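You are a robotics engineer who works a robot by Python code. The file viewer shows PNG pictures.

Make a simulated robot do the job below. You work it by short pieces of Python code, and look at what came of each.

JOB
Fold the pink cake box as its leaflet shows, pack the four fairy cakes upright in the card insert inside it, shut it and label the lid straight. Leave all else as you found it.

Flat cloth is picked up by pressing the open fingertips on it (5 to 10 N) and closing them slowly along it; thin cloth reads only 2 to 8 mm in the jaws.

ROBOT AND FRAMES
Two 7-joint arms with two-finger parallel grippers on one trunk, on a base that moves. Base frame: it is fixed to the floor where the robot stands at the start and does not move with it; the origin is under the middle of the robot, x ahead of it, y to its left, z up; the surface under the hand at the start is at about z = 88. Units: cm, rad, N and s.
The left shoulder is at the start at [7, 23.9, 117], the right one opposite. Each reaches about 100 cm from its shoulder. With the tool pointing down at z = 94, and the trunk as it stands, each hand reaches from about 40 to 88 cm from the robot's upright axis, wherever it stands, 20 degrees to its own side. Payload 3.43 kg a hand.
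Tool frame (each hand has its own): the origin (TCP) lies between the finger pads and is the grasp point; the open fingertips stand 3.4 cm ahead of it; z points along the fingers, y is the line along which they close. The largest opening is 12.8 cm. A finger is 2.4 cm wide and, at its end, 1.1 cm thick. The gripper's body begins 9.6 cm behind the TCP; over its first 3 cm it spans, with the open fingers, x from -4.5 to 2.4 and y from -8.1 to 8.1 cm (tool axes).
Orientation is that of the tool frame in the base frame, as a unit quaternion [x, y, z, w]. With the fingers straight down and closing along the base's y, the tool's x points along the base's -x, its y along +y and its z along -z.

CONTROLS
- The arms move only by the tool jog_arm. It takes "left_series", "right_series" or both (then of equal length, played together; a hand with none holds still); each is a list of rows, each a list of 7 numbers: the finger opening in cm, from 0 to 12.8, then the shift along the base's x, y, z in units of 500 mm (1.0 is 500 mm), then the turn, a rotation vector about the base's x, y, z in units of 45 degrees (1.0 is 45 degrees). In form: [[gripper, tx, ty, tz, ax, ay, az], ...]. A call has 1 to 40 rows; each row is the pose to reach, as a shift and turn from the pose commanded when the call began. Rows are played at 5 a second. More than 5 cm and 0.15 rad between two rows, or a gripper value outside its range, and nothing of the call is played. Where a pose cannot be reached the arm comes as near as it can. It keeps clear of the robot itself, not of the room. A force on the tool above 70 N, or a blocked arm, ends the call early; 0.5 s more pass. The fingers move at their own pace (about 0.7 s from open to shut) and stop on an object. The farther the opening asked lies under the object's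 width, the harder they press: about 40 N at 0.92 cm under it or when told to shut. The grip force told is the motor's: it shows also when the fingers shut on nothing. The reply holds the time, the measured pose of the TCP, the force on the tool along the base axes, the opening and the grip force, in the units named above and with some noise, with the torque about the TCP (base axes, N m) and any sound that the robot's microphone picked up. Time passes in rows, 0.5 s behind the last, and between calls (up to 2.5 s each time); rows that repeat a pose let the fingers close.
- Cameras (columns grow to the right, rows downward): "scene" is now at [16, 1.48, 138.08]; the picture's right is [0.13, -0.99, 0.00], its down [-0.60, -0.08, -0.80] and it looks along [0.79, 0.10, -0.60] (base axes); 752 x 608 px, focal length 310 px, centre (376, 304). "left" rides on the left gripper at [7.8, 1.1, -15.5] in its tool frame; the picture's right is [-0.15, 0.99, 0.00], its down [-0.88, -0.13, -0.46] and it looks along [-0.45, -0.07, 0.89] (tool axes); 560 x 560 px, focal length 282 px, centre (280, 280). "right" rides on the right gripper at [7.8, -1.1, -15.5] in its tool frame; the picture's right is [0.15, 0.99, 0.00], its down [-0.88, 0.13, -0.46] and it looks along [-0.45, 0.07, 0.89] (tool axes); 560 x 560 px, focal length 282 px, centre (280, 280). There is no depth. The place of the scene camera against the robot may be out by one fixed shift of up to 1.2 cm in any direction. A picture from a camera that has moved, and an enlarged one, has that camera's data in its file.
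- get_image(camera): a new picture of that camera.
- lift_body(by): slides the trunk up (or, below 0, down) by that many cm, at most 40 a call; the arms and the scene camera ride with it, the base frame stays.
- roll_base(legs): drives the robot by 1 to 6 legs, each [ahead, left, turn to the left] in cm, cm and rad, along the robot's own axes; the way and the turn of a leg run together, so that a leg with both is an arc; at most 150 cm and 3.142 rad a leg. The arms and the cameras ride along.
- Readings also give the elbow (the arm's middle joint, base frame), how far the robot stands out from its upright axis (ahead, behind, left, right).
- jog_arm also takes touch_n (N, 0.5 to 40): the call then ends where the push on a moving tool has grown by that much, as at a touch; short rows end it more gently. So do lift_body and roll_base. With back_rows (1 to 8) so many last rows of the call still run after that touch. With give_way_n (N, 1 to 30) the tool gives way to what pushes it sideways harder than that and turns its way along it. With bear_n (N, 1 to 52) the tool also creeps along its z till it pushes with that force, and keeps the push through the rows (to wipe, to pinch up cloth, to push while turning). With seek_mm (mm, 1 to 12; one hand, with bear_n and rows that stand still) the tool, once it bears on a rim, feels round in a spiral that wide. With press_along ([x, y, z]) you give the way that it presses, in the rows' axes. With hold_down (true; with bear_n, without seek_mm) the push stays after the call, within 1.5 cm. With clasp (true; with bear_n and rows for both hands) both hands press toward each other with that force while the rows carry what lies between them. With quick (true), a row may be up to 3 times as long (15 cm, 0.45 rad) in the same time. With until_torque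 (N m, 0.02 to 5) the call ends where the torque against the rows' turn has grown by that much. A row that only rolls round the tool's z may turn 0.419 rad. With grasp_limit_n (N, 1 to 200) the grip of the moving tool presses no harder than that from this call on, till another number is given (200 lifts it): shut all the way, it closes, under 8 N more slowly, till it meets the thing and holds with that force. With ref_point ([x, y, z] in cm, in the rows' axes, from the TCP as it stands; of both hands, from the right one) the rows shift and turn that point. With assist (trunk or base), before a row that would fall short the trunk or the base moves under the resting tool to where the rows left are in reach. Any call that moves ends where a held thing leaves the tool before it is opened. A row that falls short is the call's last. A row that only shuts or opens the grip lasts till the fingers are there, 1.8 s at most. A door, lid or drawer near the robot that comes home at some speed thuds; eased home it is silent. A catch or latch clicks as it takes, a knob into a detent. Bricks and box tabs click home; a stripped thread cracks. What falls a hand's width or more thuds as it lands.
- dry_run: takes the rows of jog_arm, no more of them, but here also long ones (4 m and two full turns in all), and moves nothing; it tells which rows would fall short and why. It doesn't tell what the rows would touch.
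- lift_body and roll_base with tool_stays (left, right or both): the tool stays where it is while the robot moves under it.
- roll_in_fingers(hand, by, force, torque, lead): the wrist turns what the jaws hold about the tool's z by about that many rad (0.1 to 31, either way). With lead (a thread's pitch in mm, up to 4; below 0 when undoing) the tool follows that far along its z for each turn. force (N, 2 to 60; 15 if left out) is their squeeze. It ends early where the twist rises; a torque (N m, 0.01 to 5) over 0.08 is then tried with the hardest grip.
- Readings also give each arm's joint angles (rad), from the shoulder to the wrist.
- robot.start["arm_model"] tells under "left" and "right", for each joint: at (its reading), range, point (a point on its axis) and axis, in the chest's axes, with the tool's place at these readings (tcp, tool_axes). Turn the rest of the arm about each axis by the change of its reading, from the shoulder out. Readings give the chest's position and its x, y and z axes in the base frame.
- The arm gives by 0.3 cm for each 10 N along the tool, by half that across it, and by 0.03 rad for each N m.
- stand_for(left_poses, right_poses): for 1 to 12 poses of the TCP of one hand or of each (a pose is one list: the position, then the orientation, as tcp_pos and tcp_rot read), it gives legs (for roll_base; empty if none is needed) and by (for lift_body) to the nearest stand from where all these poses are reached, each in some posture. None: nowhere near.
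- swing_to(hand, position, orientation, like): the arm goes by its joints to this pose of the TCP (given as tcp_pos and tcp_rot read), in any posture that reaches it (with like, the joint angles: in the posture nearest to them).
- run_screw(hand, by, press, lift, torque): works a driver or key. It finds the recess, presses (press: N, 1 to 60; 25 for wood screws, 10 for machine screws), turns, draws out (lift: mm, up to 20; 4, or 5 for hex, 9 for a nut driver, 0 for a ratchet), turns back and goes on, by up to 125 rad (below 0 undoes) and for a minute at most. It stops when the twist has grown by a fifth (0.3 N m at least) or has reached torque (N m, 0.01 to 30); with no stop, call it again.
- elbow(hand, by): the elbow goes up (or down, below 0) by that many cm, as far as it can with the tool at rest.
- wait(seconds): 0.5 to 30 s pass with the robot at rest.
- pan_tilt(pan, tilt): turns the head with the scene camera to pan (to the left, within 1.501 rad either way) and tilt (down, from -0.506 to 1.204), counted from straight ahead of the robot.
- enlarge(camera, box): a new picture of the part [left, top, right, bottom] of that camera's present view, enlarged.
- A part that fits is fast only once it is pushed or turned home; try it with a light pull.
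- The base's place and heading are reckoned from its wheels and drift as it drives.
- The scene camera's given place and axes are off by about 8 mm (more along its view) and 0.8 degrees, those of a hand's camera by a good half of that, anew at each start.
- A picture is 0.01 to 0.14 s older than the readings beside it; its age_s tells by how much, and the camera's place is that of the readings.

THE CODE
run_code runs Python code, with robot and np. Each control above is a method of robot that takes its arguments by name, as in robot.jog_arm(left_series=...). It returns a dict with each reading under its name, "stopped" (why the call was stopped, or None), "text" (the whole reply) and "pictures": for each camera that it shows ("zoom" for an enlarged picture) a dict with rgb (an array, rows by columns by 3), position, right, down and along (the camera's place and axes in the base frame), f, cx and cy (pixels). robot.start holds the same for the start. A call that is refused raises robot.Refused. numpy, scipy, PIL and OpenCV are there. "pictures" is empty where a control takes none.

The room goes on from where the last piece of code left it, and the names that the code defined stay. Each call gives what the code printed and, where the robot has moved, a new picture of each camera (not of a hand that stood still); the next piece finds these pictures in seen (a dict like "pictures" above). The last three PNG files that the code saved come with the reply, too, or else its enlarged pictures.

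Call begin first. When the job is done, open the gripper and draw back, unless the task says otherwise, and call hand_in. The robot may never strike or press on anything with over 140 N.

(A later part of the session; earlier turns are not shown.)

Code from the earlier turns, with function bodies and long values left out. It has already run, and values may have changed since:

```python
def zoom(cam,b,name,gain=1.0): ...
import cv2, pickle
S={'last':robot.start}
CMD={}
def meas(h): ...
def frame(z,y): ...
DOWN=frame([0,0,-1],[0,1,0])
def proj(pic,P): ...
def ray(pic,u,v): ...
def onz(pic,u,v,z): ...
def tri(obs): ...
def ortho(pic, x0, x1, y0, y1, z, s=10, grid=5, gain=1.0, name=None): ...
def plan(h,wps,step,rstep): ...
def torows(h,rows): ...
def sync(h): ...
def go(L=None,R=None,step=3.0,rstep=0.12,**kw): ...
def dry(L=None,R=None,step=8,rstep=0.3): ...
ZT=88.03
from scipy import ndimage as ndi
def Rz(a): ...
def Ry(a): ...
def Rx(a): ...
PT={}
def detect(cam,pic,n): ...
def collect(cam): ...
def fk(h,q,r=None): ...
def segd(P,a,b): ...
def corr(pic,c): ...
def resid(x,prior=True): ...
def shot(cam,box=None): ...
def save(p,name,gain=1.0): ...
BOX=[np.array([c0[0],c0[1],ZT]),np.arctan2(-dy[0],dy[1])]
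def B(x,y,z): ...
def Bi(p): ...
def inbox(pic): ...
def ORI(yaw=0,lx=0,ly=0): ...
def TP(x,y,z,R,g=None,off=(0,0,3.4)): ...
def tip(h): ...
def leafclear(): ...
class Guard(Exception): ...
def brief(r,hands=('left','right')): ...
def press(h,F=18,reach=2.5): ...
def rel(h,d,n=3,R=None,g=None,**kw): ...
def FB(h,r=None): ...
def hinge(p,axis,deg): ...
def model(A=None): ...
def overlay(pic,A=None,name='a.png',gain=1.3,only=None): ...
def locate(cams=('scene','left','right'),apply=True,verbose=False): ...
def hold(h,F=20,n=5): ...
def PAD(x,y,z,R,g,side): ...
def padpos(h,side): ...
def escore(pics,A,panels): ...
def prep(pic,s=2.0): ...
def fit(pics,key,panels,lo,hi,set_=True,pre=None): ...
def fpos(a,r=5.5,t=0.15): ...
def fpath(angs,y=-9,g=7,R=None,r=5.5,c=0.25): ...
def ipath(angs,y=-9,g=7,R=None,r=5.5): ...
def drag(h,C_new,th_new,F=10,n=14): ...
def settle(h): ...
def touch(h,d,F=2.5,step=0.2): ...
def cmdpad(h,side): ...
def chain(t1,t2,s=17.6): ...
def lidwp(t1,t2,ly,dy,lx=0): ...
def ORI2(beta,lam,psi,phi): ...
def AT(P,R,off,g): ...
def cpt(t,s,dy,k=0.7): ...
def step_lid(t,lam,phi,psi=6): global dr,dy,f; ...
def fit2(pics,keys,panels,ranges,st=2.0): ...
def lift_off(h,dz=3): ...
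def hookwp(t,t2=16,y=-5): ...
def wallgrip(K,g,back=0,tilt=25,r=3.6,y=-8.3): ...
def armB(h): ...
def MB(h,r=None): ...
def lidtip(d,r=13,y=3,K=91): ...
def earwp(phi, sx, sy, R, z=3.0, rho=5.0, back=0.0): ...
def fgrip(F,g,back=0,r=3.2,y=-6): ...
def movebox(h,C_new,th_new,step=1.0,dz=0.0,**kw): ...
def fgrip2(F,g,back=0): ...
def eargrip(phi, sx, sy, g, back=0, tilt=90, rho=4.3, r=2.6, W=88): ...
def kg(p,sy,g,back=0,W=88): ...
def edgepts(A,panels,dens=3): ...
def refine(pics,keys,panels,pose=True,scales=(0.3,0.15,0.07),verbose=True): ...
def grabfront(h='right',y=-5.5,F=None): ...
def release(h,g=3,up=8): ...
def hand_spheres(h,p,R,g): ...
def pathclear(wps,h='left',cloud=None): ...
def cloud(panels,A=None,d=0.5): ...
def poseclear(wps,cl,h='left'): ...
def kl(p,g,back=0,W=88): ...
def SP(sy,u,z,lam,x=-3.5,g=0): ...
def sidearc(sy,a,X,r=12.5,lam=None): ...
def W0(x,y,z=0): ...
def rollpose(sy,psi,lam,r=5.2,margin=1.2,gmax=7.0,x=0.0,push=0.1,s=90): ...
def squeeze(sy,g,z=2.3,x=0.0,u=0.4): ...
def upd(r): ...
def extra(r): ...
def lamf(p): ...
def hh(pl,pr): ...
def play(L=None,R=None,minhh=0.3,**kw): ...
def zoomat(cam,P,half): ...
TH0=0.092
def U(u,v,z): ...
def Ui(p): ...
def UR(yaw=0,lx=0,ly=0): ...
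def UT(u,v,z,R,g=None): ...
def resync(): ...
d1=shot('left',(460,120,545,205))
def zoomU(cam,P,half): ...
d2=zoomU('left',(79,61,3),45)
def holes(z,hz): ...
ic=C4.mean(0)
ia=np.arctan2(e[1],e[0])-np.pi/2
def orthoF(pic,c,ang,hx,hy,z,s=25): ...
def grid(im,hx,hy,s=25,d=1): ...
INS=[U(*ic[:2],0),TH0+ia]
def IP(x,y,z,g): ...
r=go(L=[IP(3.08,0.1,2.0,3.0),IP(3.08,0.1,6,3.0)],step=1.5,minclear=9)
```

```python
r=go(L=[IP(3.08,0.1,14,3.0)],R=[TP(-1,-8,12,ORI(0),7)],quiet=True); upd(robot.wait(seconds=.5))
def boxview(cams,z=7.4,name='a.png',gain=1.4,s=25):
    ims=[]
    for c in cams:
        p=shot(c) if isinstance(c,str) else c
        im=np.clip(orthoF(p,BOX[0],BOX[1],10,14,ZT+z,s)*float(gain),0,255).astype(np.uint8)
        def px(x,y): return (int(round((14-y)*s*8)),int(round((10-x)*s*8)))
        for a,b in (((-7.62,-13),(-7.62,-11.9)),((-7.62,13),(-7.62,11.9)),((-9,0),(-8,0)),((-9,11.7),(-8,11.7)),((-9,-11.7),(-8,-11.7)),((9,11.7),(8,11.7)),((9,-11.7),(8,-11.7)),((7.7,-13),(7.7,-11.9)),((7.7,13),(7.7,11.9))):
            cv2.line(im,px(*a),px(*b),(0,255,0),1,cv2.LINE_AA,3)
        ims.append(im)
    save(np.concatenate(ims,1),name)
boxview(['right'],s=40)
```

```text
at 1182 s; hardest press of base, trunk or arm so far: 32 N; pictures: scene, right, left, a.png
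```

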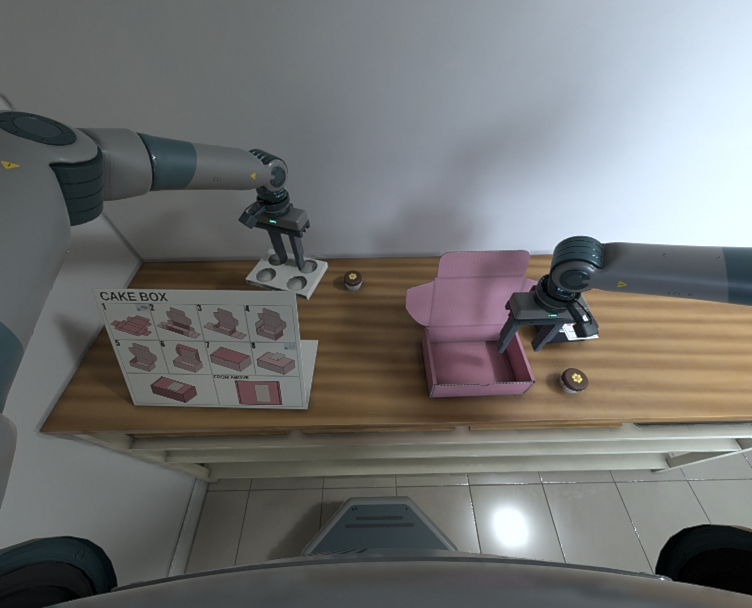

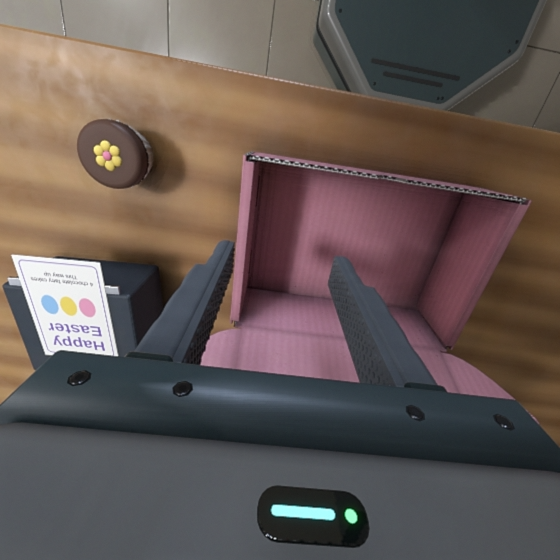

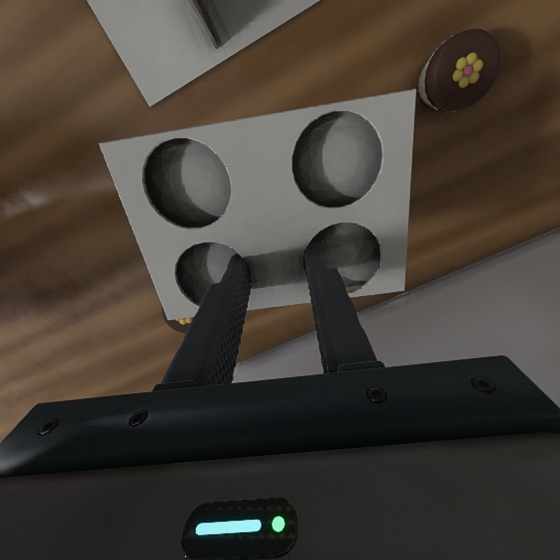

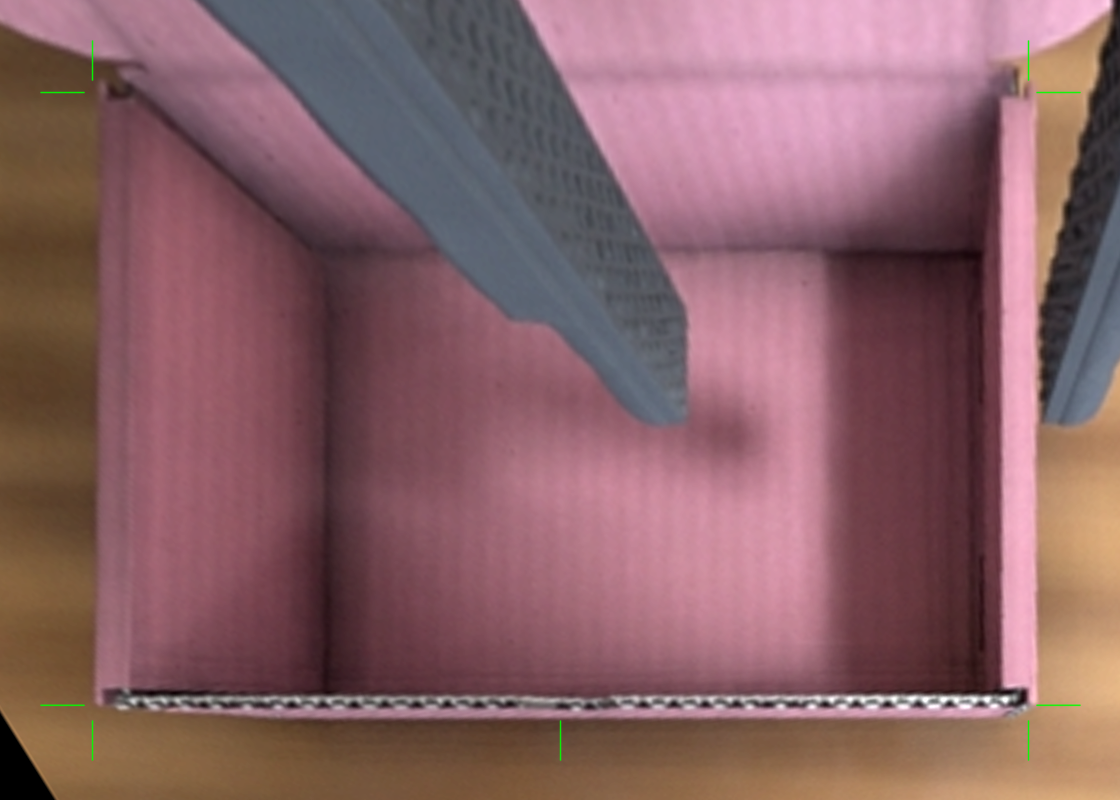

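```python
BOX[0]=B(0.13,-0.17,0)
go(R=[TP(-1,-8,16,ORI(0),7),TP(-3,-23,18,ORI(0),7)],quiet=True)
print(Ui(BOX[0]))
r=go(L=[UT(80,36,20,UR(-5),3.0),UT(77,26,31,UR(0),3.0),TP(2.5,6,31,ORI(0),3.0),TP(3.0,0,24,ORI(0),3.0),TP(3.6,0,12,ORI(0),3.0)],step=2.5)
upd(robot.wait(seconds=.5))
```

```text
[58.23863182 -4.68719736  0.        ]
left tip [ 3.4  -0.29 11.99] z [ 0.  0. -1.] y [0. 1. 0.] F [ 0.3 -0.4  0. ] open 3.9 grip 9.0 q [ 1.5 -0.3 -2.   1.1 -1.5  1.2 -1.7] leaf [28.7, 28.6, 41.0]
at 1197 s; hardest press of base, trunk or arm so far: 32 N; pictures: scene, right, left
```

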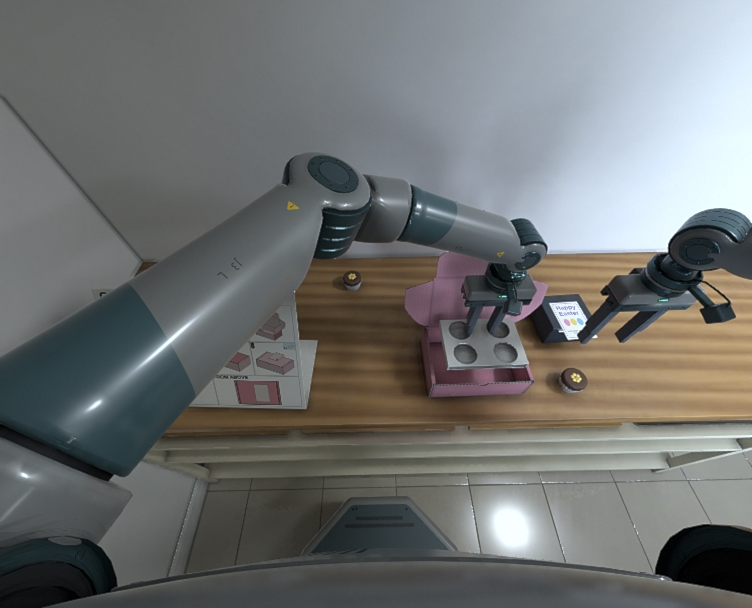

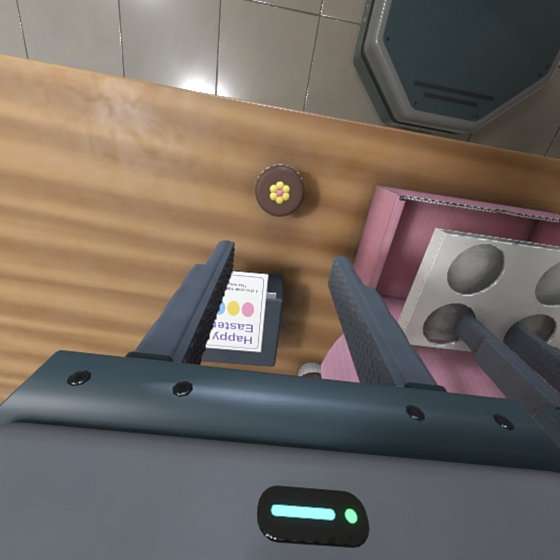

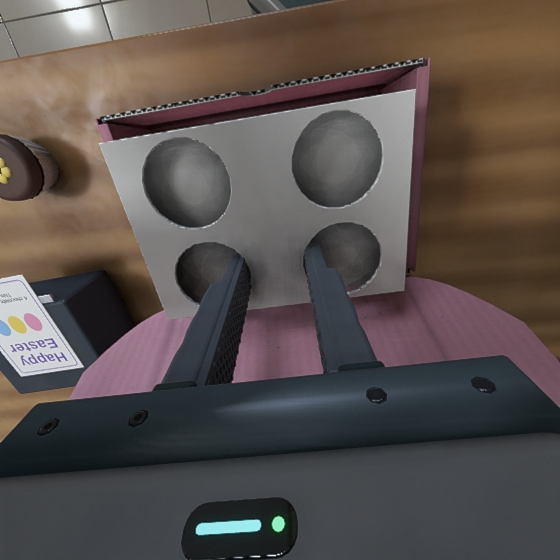

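```python
p=shot('left'); zt=tip('left')[2]+0.9
c=np.array([Bi(onz(p,u,v,ZT+zt)) for u,v in ((99.5,142),(415.5,89),(404.5,291),(166,320))]); print(c.round(2),c.mean(0),tip('left'))
e=c[1]-c[0]+c[2]-c[3]; da=np.arctan2(e[1],e[0])-np.pi/2; print(np.degrees(da))
off=c.mean(0)-tip('left')
tx,ty=0.7-off[0],0-off[1]; Rr=ORI(-np.degrees(da))
dry(L=[TP(tx,ty,1.0,Rr,3.0)])
r=go(L=[TP(tx,ty,9.5,Rr,3.0)]*2,quiet=True); upd(robot.wait(seconds=.5)); print(tip('left'),tx,ty)
r=go(L=[TP(tx,ty,2.2,Rr,3.0)],step=.6,touch_n=3)
```

```text
[[-6.   -8.99 12.85]
 [-5.88  8.43 12.85]
 [ 6.27  8.43 12.85]
 [ 6.2  -9.26 12.85]] [ 0.14784407 -0.34633138 12.85      ] [ 3.41 -0.28 11.95]
-0.3043221146358264
every row is in reach
[ 3.65 -0.11  9.44] 3.962155931666725 0.06633138071396849
left tip [ 3.76 -0.14  2.33] z [-0.  0. -1.] y [-0.  1.  0.] F [0.4 0.6 0. ] open 3.9 grip 8.9 q [ 1.3 -0.4 -2.   0.9 -1.6  1.1 -1.8] leaf [23.6, 23.6, 40.8]
at 1202 s; hardest press of base, trunk or arm so far: 32 N; pictures: scene, left
```

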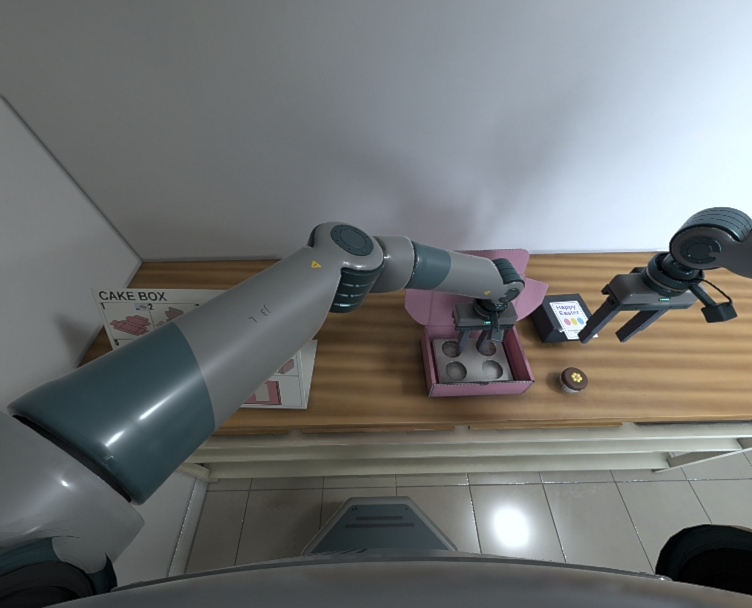

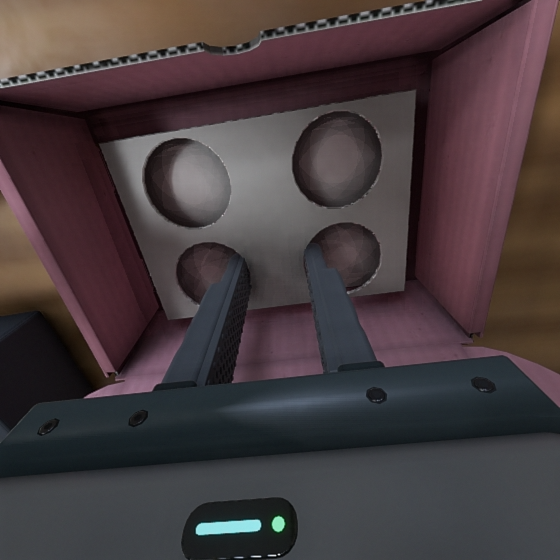

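```python
r=go(L=[TP(tx+.2,ty+.2,2.0,Rr,3.0),TP(tx+.2,ty+.2,0.6,Rr,3.0)],step=.25,touch_n=2.5)
r=go(L=[(None,None,4.6),(None,None,5.6),(None,None,5.6),(None,None,5.6)],quiet=True); print(tip('left'))
r=go(L=[TP(tx+.1,ty+.2,4,Rr,5.6),TP(2.5,0,12,ORI(0),7)],step=1.5,quiet=True); upd(robot.wait(seconds=.5))
def insview(cams,name='a.png',gain=1.5,z=1.95,s=30):
    ims=[grid(np.clip(orthoF(shot(c) if isinstance(c,str) else c,BOX[0],BOX[1],9,12,ZT+z,s)*float(gain),0,255).astype(np.uint8),9,12,s) for c in cams]
    save(np.concatenate(ims,1),name)
insview(['left'],s=40)
```

```text
| stopped in row 8 (left hand): touch
left tip [3.88 0.09 1.05] z [-0.  0. -1.] y [-0.  1.  0.] F [0.  0.3 0.6] open 3.9 grip 8.9 q [ 1.2 -0.4 -2.   0.9 -1.6  1.1 -1.8] leaf [23.2, 23.2, 40.5]
[3.9  0.06 1.05]
at 1208 s; hardest press of base, trunk or arm so far: 32 N; pictures: scene, left, a.png
```

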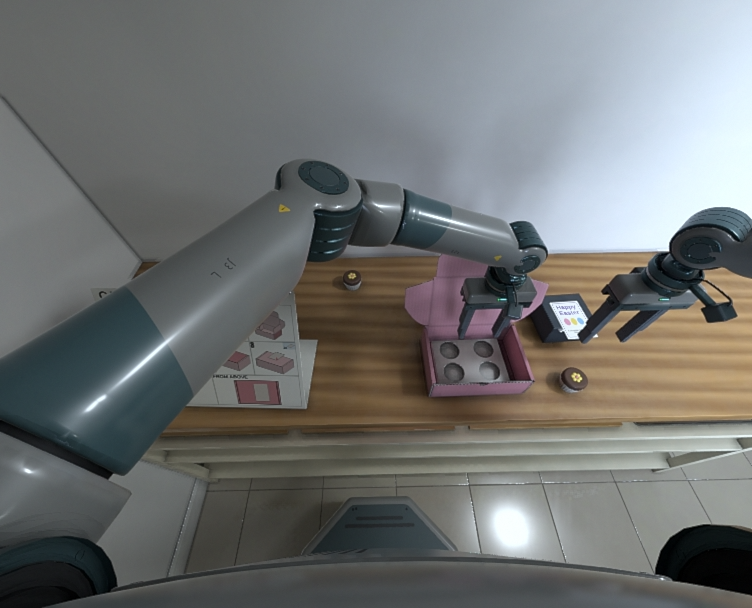

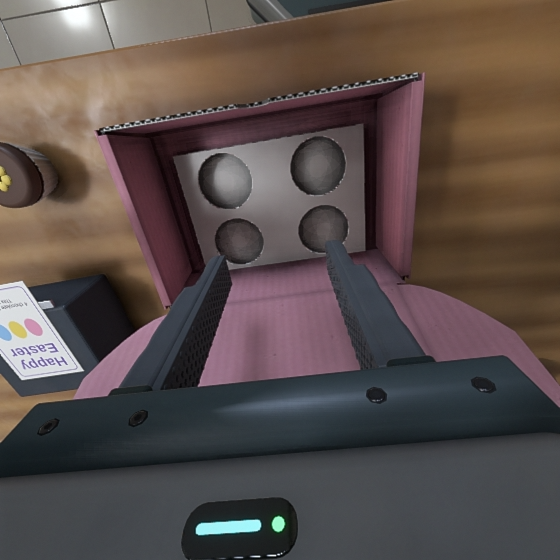

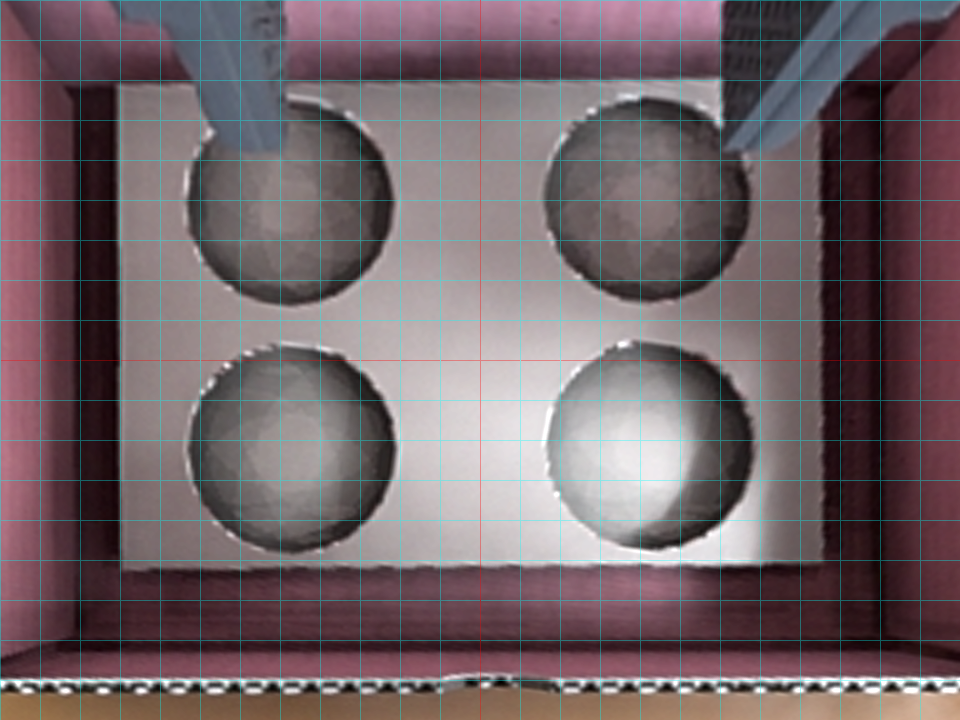

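```python
HOLE=dict(BL=(3.92,4.62),BR=(3.95,-4.34),FL=(-2.24,4.6),FR=(-2.2,-4.36))
def circ(P,r,z,n=60):
    t=np.linspace(0,2*np.pi,n); return np.c_[P[0]+r*np.cos(t),P[1]+r*np.sin(t),np.full(n,ZT+z)]
def cakeov(pic,P,rings=((2.15,0),(2.85,3.0),(2.8,3.5)),gain=1.6):
    im=np.clip(pic['rgb']*float(gain),0,255).astype(np.uint8).copy()
    for r_,z_ in rings: cv2.polylines(im,[((proj(pic,circ(P,r_,z_))-.5)*8).astype(np.int32)],True,(0,255,0),1,cv2.LINE_AA,3)
    return im
save(np.concatenate([cakeov(d1,PT['cD']),cakeov(d2,PT['cD'])],1),'a.png')
W_=[TP(1,3,22,ORI(0),8),UT(60,14,31,UR(10),8),UT(76,28,31,UR(25),8),UT(79,50,22,UR(40),8),UT(78.34,61.65,12,UR(45),8)]
print(pathclear(W_)); dry(L=W_+[UT(78.34,61.65,1.9,UR(45),8)])
r=go(L=W_); print(Ui(r['left_elbow']))
```

```text
7.0
every row is in reach
left tip [21.26 66.14 11.97] z [ 0.01  0.   -1.  ] y [-0.69  0.72 -0.  ] F [ 0.1 -0.7  0.2] open 7.98 grip 0.0 q [ 1.5  0.8 -1.9  1.2 -1.5  1.1 -1.9] leaf [30.6, 17.4, 14.2]
[48.09711125 70.90114731 52.47      ]
at 1227 s; hardest press of base, trunk or arm so far: 32 N; pictures: scene, left, a.png
```

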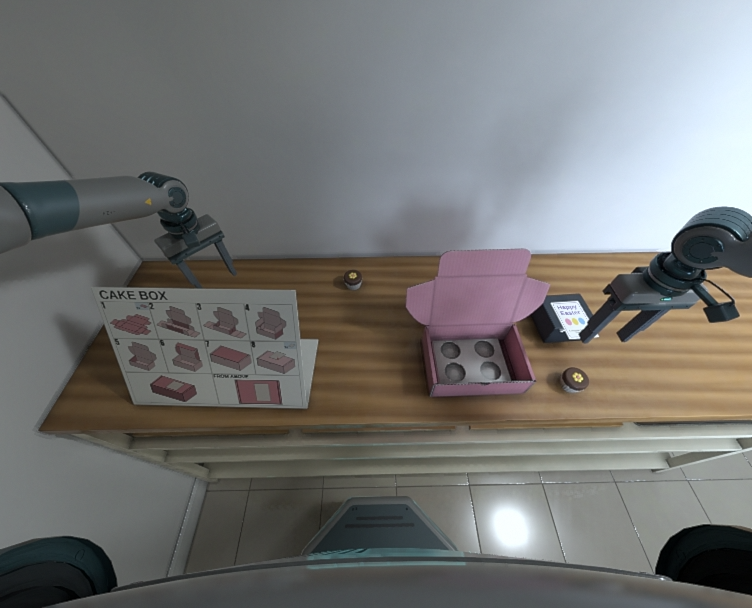

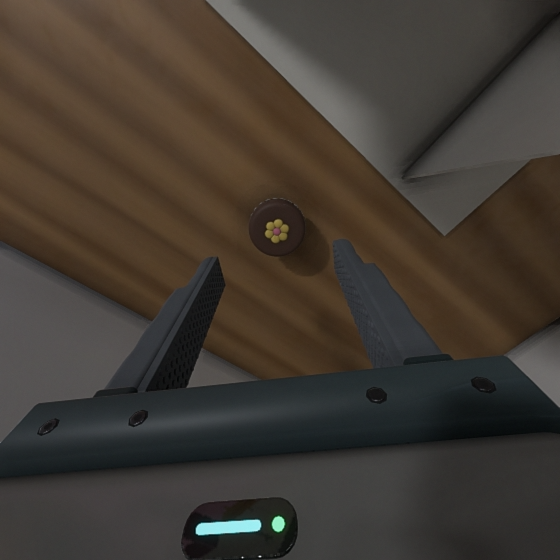

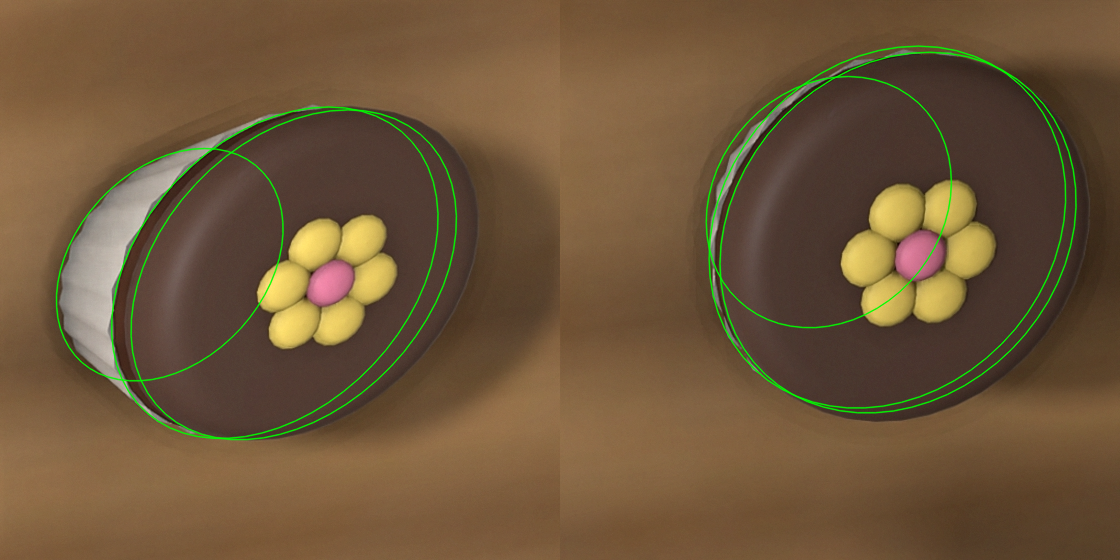

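```python
def flower(cam,P,z=4.42,show=None):
    p=shot(cam); u,v=proj(p,P)[0]; d=(np.array(P)-p['position'])@p['along']; hw=max(22,3.6*p['f']/d)
    q=shot(cam,(u-hw,v-hw,u+hw,v+hw)); a=cv2.GaussianBlur(q['rgb'].astype(np.float32),(0,0),1.5); s=q['f']/d
    m=(a[...,1]>1.5*a[...,2])&(a[...,1]>0.78*a[...,0])&(a[...,1]>0.5*a[...,1].max())
    m=ndi.binary_fill_holes(ndi.binary_closing(m,iterations=int(0.15*s)+1)); lab,k=ndi.label(m); best=None
    for i in range(1,k+1):
        yy,xx=np.nonzero(lab==i); ar=len(yy)/s**2
        if 1.2<ar<7:
            X=onz(q,xx.mean()+.5,yy.mean()+.5,ZT+z); e=np.linalg.norm((X-P)[:2])
            if best is None or e<best[0]: best=(e,X,ar)
    if show: save(cakeov(q,best[1] if best else P),show)
    return None if best is None else best[1]
r=upd(robot.elbow(hand='left',by=6)); print(extra(r),Ui(r['left_elbow']),leafclear())
X=flower('left',PT['cD']); print(Ui(X))
u_,v_,_=Ui(X)
r=go(L=[UT(u_,v_,6.5,UR(45),8)],step=1.5,minclear=10); upd(robot.wait(seconds=.5))
X=flower('left',X,show='a.png'); print(Ui(X),Ui(meas('left')[0]),Ui(r['left_elbow']))
```

```text
[] [50.5021098  67.79707225 58.99      ] [34.7, 18.5, 14.2]
[78.20178717 61.52177341  4.42      ]
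left tip [21.16 66.    6.66] z [ 0.01  0.   -1.  ] y [-0.69  0.72 -0.  ] F [0.5 0.6 0. ] open 7.98 grip 0.1 q [ 1.5  0.7 -2.2  1.1 -1.3  0.9 -2. ] leaf [29.4, 14.0, 14.2]
[78.02905789 61.57491569  4.42      ] [78.175213   61.65877774 10.03      ] [50.22373798 68.15415646 52.76      ]
at 1230 s; hardest press of base, trunk or arm so far: 32 N; pictures: scene, left, a.png
```

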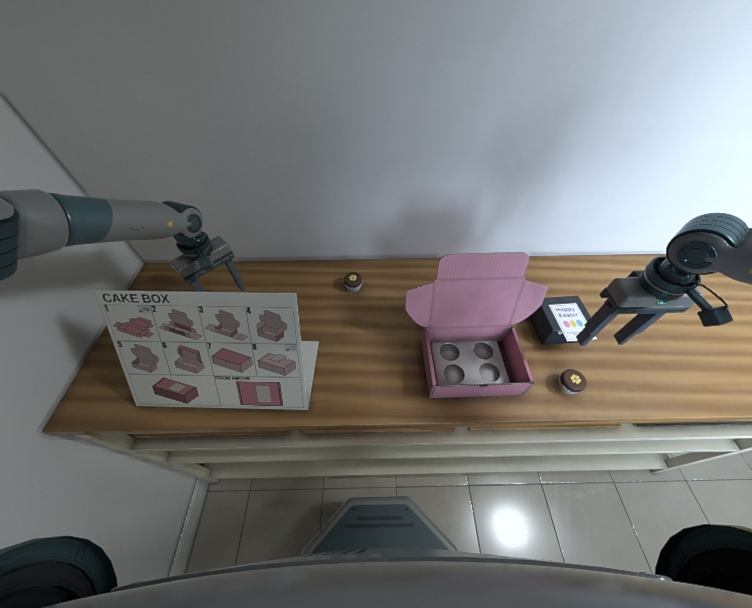

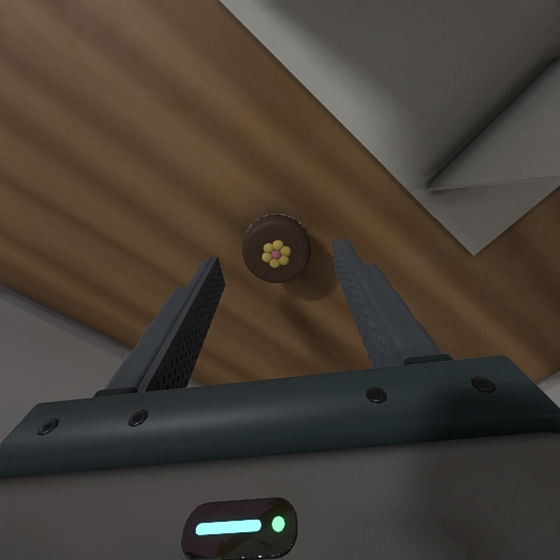

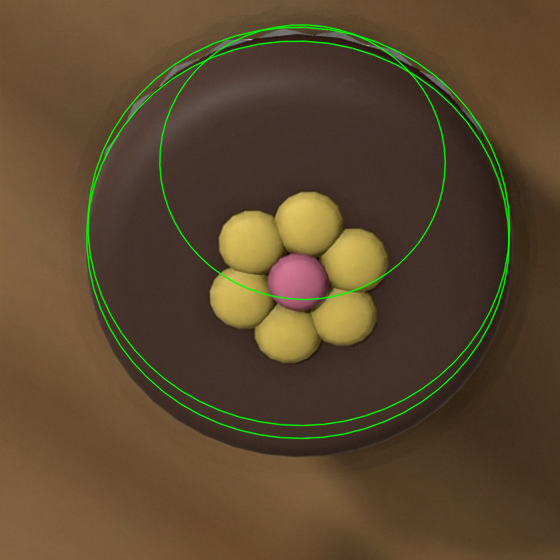

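```python
r=upd(robot.elbow(hand='left',by=4)); print(extra(r),Ui(r['left_elbow']),leafclear())
u_,v_=78.2,61.5
r=go(L=[UT(u_,v_,1.9,UR(45),8)],step=1,minclear=9,touch_n=3)
r=go(L=[(None,None,6.6),(None,None,6.6)]+[(None,None,4.5)]*9,grasp_limit_n=4,minclear=9)
r=go(L=[UT(u_,v_,3,UR(45),4.5),UT(u_,v_,7,UR(45),4.5)],step=1.2,minclear=9)
upd(robot.wait(seconds=.5)); print(S['last']['left_wrist_force'])
```

```text
[] [52.22503337 65.79030012 55.63      ] [31.3, 14.7, 14.2]
left tip [21.19 66.06  1.91] z [ 0.01  0.   -1.  ] y [-0.69  0.72 -0.  ] F [-1.3  0.9 -0.6] open 7.98 grip 0.1 q [ 1.4  0.6 -2.3  1.  -1.1  0.8 -2.1] leaf [26.8, 10.9, 14.1]
left tip [21.15 66.03  1.88] z [-0.    0.01 -1.  ] y [-0.69  0.72  0.  ] F [-0.7 -0.1  1.4] open 5.72 grip 4.4 q [ 1.4  0.6 -2.3  0.9 -1.1  0.8 -2.1] leaf [26.7, 11.0, 14.2]
left tip [21.05 65.95  7.03] z [-0.    0.01 -1.  ] y [-0.69  0.72  0.  ] F [ 0.4 -0.2 -0.4] open 5.72 grip 4.6 q [ 1.5  0.7 -2.2  1.1 -1.3  1.  -2. ] leaf [29.5, 14.2, 14.1]
[0.1, -0.6, -0.7]
at 1241 s; hardest press of base, trunk or arm so far: 32 N; pictures: scene, left
```

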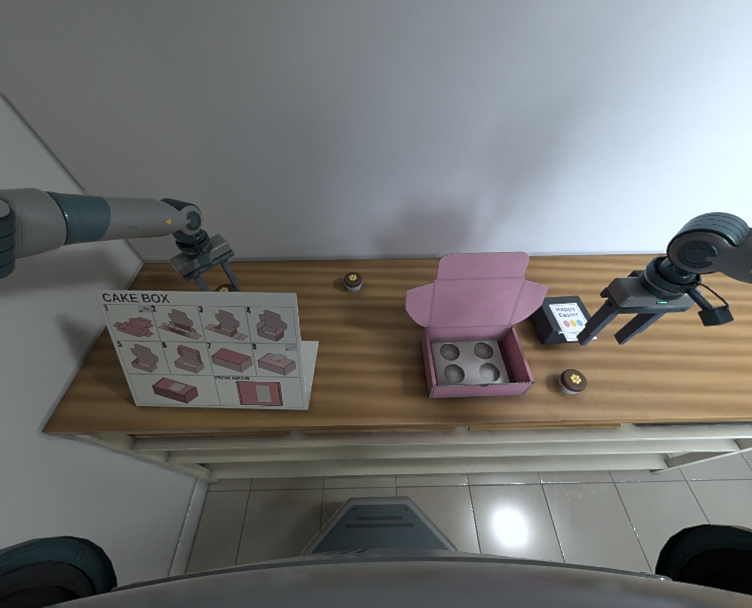

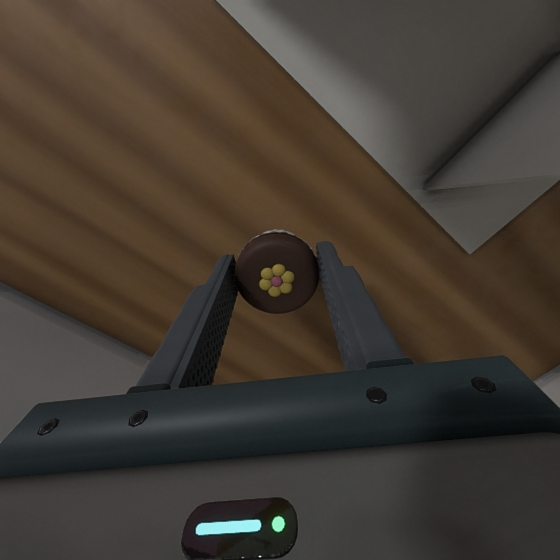

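```python
def inhand(h,grip_z=1.9):
    p,R=meas(h); t=p+R.apply([0,0,3.4]); zc=t[2]-ZT-grip_z+4.42
    X=flower(h,np.array([t[0],t[1],ZT+zc]),z=zc); return R.inv().apply(X-t)
print(inhand('left'))
hx_,hy_=HOLE['BL']
r=go(L=[UT(78.5,60,16,UR(40),4.5),UT(78,40,22,UR(20),4.5),UT(74,24,28,UR(10),4.5),UT(61,16,26,UR(0),4.5),TP(2.5,hy_+1,19,ORI(0),4.5),TP(hx_,hy_,11,ORI(0),4.5)],step=2.5)
upd(robot.wait(seconds=.5)); print(inhand('left'),tip('left'))
```

```text
[ 0.0973417  -0.03976873 -2.52065724]
left tip [ 4.09  4.66 10.96] z [ 0.01 -0.   -1.  ] y [-0.  1. -0.] F [ 0.3 -0.  -0.5] open 5.72 grip 4.8 q [ 1.5 -0.3 -2.1  1.3 -1.5  1.1 -1.6] leaf [29.0, 27.7, 35.8]
[-0.07136863  0.03153586 -2.51968615] [ 4.07  4.64 10.94]
at 1267 s; hardest press of base, trunk or arm so far: 32 N; pictures: scene, left, 1664_zoom.png, 1691_zoom.png
```

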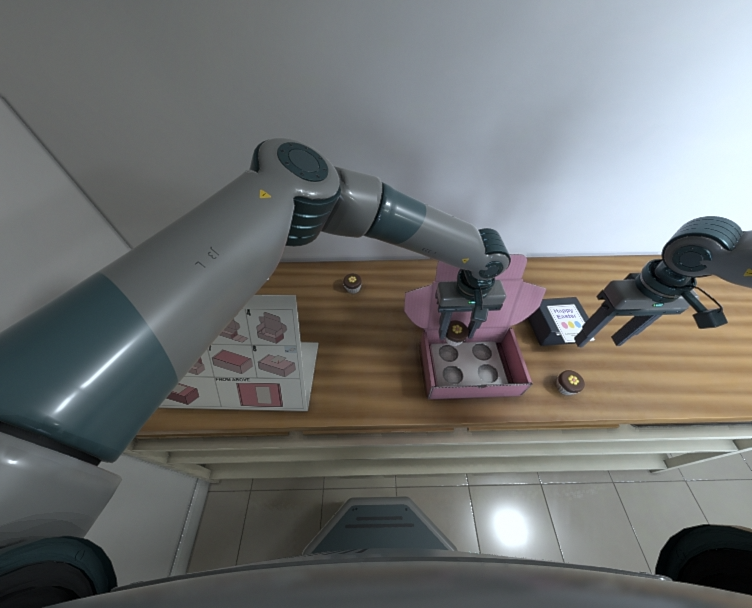

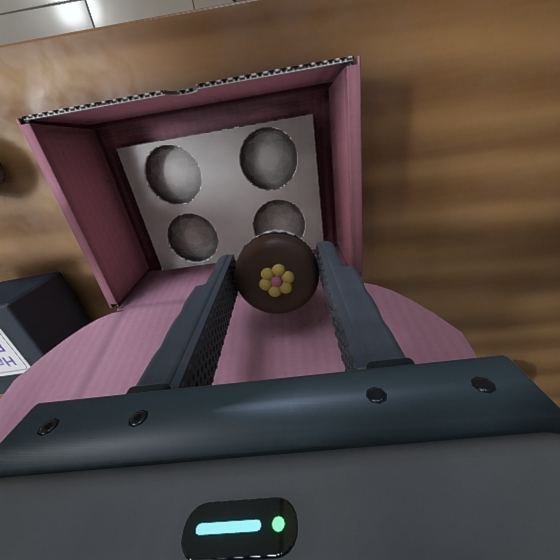

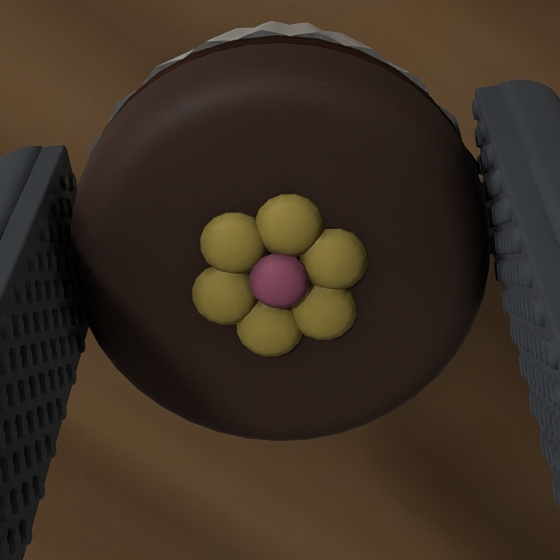

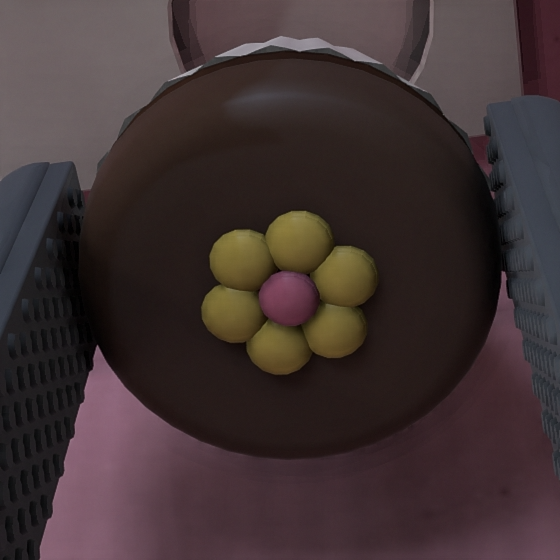

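```python
from scipy.optimize import minimize
IN=np.array([0.85,0.12,0.0])
def holexy(k,IN_=None):
    I=IN if IN_ is None else IN_; v=np.array([3.08 if k[0]=='B' else -3.08,4.48 if k[1]=='L' else -4.48,0]); return (Rz(I[2]).apply(v)+[I[0],I[1],0])[:2]
def fitins(cam,keys,z=1.95,show='a.png',edges=True):
    p=shot(cam); s=20; im=orthoF(p,BOX[0],BOX[1],10,13,ZT+z,s); g=ndi.gaussian_filter(np.log(im[...,1].astype(np.float32)+6),1.2)
    def val(X): return ndi.map_coordinates(g,[(10-X[:,0])*s-.5,(13-X[:,1])*s-.5],order=1)
    t=np.linspace(0,2*np.pi,48,endpoint=False); n=np.c_[np.cos(t),np.sin(t)]
    def score(I):
        sc=0
        for k in keys:
            c=holexy(k,I); sc+=np.clip(val(c+2.75*n)-val(c+2.42*n),-.1,.5).sum()
        if edges:
            e=np.linspace(-8,8,40); R2=Rz(I[2]).as_matrix()[:2,:2]
            sc+=np.clip(val(np.c_[np.full(40,-5.92),e]@R2.T+I[:2])-val(np.c_[np.full(40,-6.25),e]@R2.T+I[:2]),-.1,.5).sum()
        return -sc
    best=min((minimize(score,IN+[a,b,0],method='Nelder-Mead',options=dict(initial_simplex=IN+[a,b,0]+np.r_[np.zeros((1,3)),np.diag([.2,.2,.02])],xatol=.005,fatol=.01)) for a in (-.3,0,.3) for b in (-.3,0,.3)),key=lambda r:r.fun)
    IN[:]=best.x
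    if show:
        im=np.clip(cv2.resize(im,None,fx=1.5,fy=1.5)*1.6,0,255).astype(np.uint8)
        for k in ('BL','BR','FL','FR'):
            c=holexy(k); cv2.circle(im,(int((13-c[1])*s*1.5*8),int((10-c[0])*s*1.5*8)),int(2.6*s*1.5*8),(0,255,0),1,cv2.LINE_AA,3)
        save(im,show)
    print('insert',IN.round(2),round(best.fun,1))
fitins('left',['BR','FL','FR'])
h_=holexy('BL')-[0.1,0.12]; print(h_)
def aim(h,x,y,z,R,g,n=2):
    k='L' if h=='left' else 'R'; e=np.zeros(3)
    for i in range(n):
        go(**{k:[TP(x-e[0],y-e[1],z-e[2],R,g)]},quiet=True,step=1.5,touch_n=3)
        ts=[]
        for j in range(2): upd(robot.wait(seconds=.5)); ts.append(tip(h))
        d=np.mean(ts,0)-[x,y,z]
        if np.linalg.norm(d[:2])<0.1: break
        e=e+d
    return e,d
e,d=aim('left',h_[0],h_[1],5.0,ORI(0),4.5); print(e,d)
r=touch('left',[0,0,-3.2],F=1.5,step=.25); brief(r,['left'])
```

```text
insert [0.91 0.24 0.01] -87.8
[3.85930191 4.62388615]
[ 0.13069809 -0.02388615  0.115     ] [-0.00930191  0.04611385  0.03      ]
  | stopped in row 12 (left hand): touch
left tip [3.83 4.64 2.48] z [ 0.01 -0.   -1.  ] y [-0.  1. -0.] F [ 0.3  0.2 -0.3] open 5.72 grip 4.5 q [ 1.3 -0.3 -2.   1.1 -1.7  1.1 -1.7] leaf [21.5, 21.0, 35.9]
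at 1275 s; hardest press of base, trunk or arm so far: 32 N; pictures: scene, left, a.png
```

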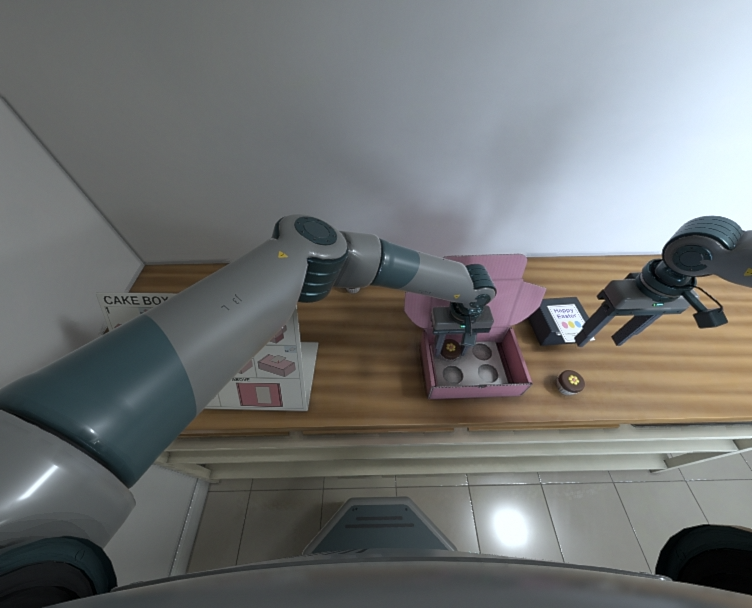

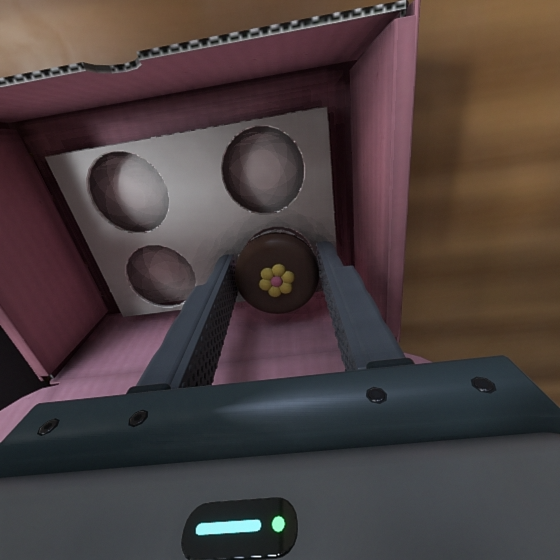

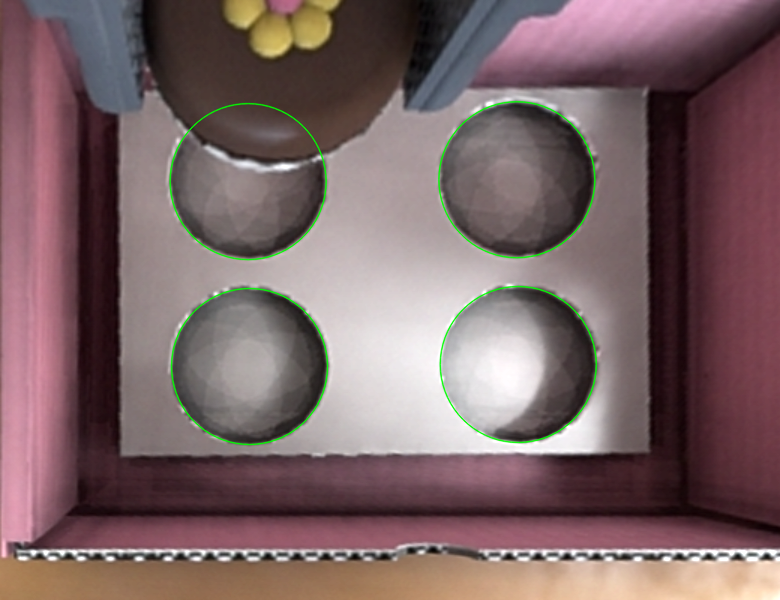

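```python
def setdown(h):
    k='L' if h=='left' else 'R'
    rel(h,[0,0,-0.12],n=2); print('set',tip(h),FB(h))
    go(**{k:[(None,None,6.0),(None,None,6.4),(None,None,6.9),(None,None,6.9),(None,None,6.9)]},quiet=True)
    p=CMD[h][0]; go(**{k:[(p+[0,0,3.5],None,6.9),(p+[0,0,8.5],None,6.9)]},step=1.5,quiet=True)
setdown('left'); upd(robot.wait(seconds=.5))
X=flower('left',B(*holexy('BL'),4.8),z=4.82,show=None); print('cake',Bi(X),holexy('BL'))
save(zoomat('left',(0,0,2),150),'a.png',1.6)
print(Ui(PT['cC']))
Rc=UR(10,-14,0)
W_=[TP(1,6,21,ORI(0),8),UT(60,18,24,UR(5),8),UT(72,24,22,UR(10,-7),8),UT(84.5,26.8,12,Rc,8)]
print(pathclear(W_)); dry(L=W_+[UT(87.4,26.8,1.9,Rc,8)])
```

```text
set [3.79 4.6  2.46] [-0.8  0.4  0.1]
cake [3.70644787 4.56158146 4.82      ] [3.95930191 4.74388615]
[87.04532976 26.76152806  4.18287782]
8.7
every row is in reach
at 1281 s; hardest press of base, trunk or arm so far: 32 N; pictures: scene, left, a.png
```

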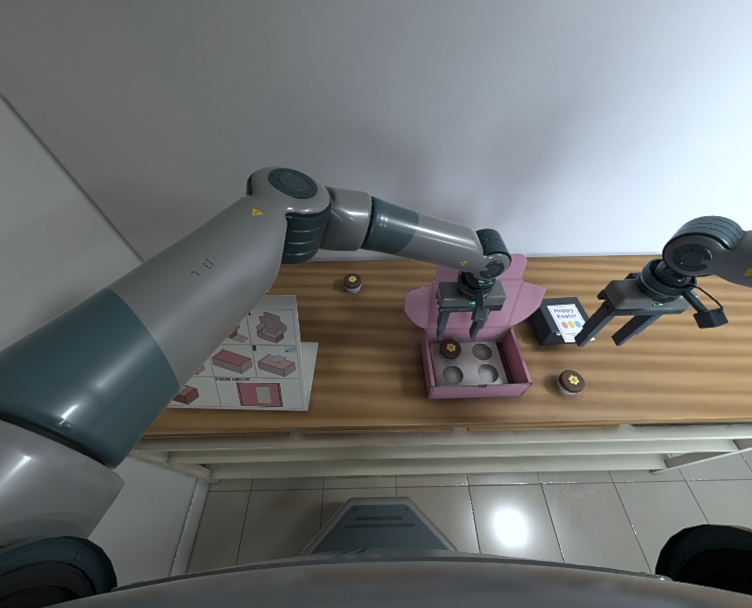

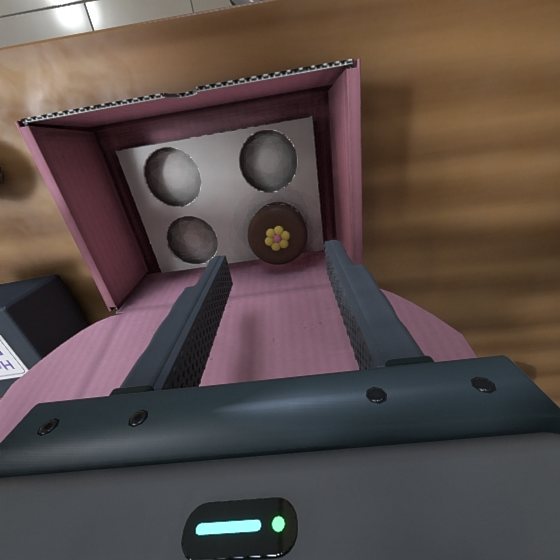

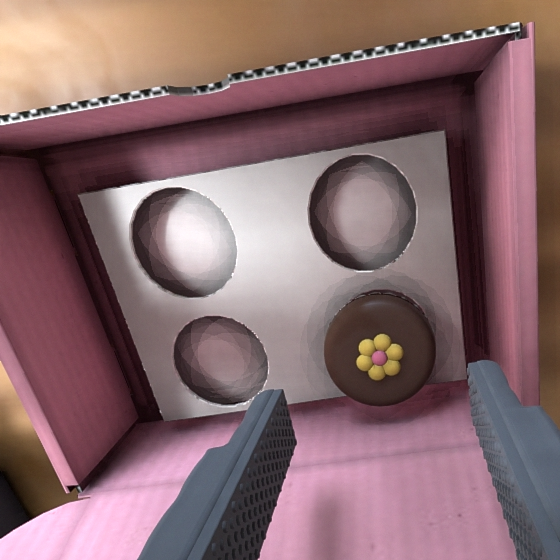

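```python
Rc=UR(0,-13,0)
W_=[TP(1,6,21,ORI(0),8),UT(60,18,24,UR(0),8),UT(72,23,22,UR(0,-6),8),UT(85.3,26.8,9,Rc,8)]
r=go(L=W_); upd(robot.wait(seconds=.5)); print(Ui(r['left_elbow']))
X=flower('left',PT['cC'],show='a.png'); print(Ui(X))
```

```text
left tip [27.55 31.04  9.03] z [ 0.22 -0.01 -0.98] y [ 0.02  1.   -0.  ] F [ 0.3 -0.5  0.4] open 8.02 grip 0.2 q [ 1.4  0.2 -2.   1.1 -1.7  1.  -2.1] leaf [24.5, 16.8, 20.1]
[57.33611905 48.47752729 50.59      ]
[86.89105585 26.46768553  4.42      ]
at 1291 s; hardest press of base, trunk or arm so far: 32 N; pictures: scene, left, a.png
```

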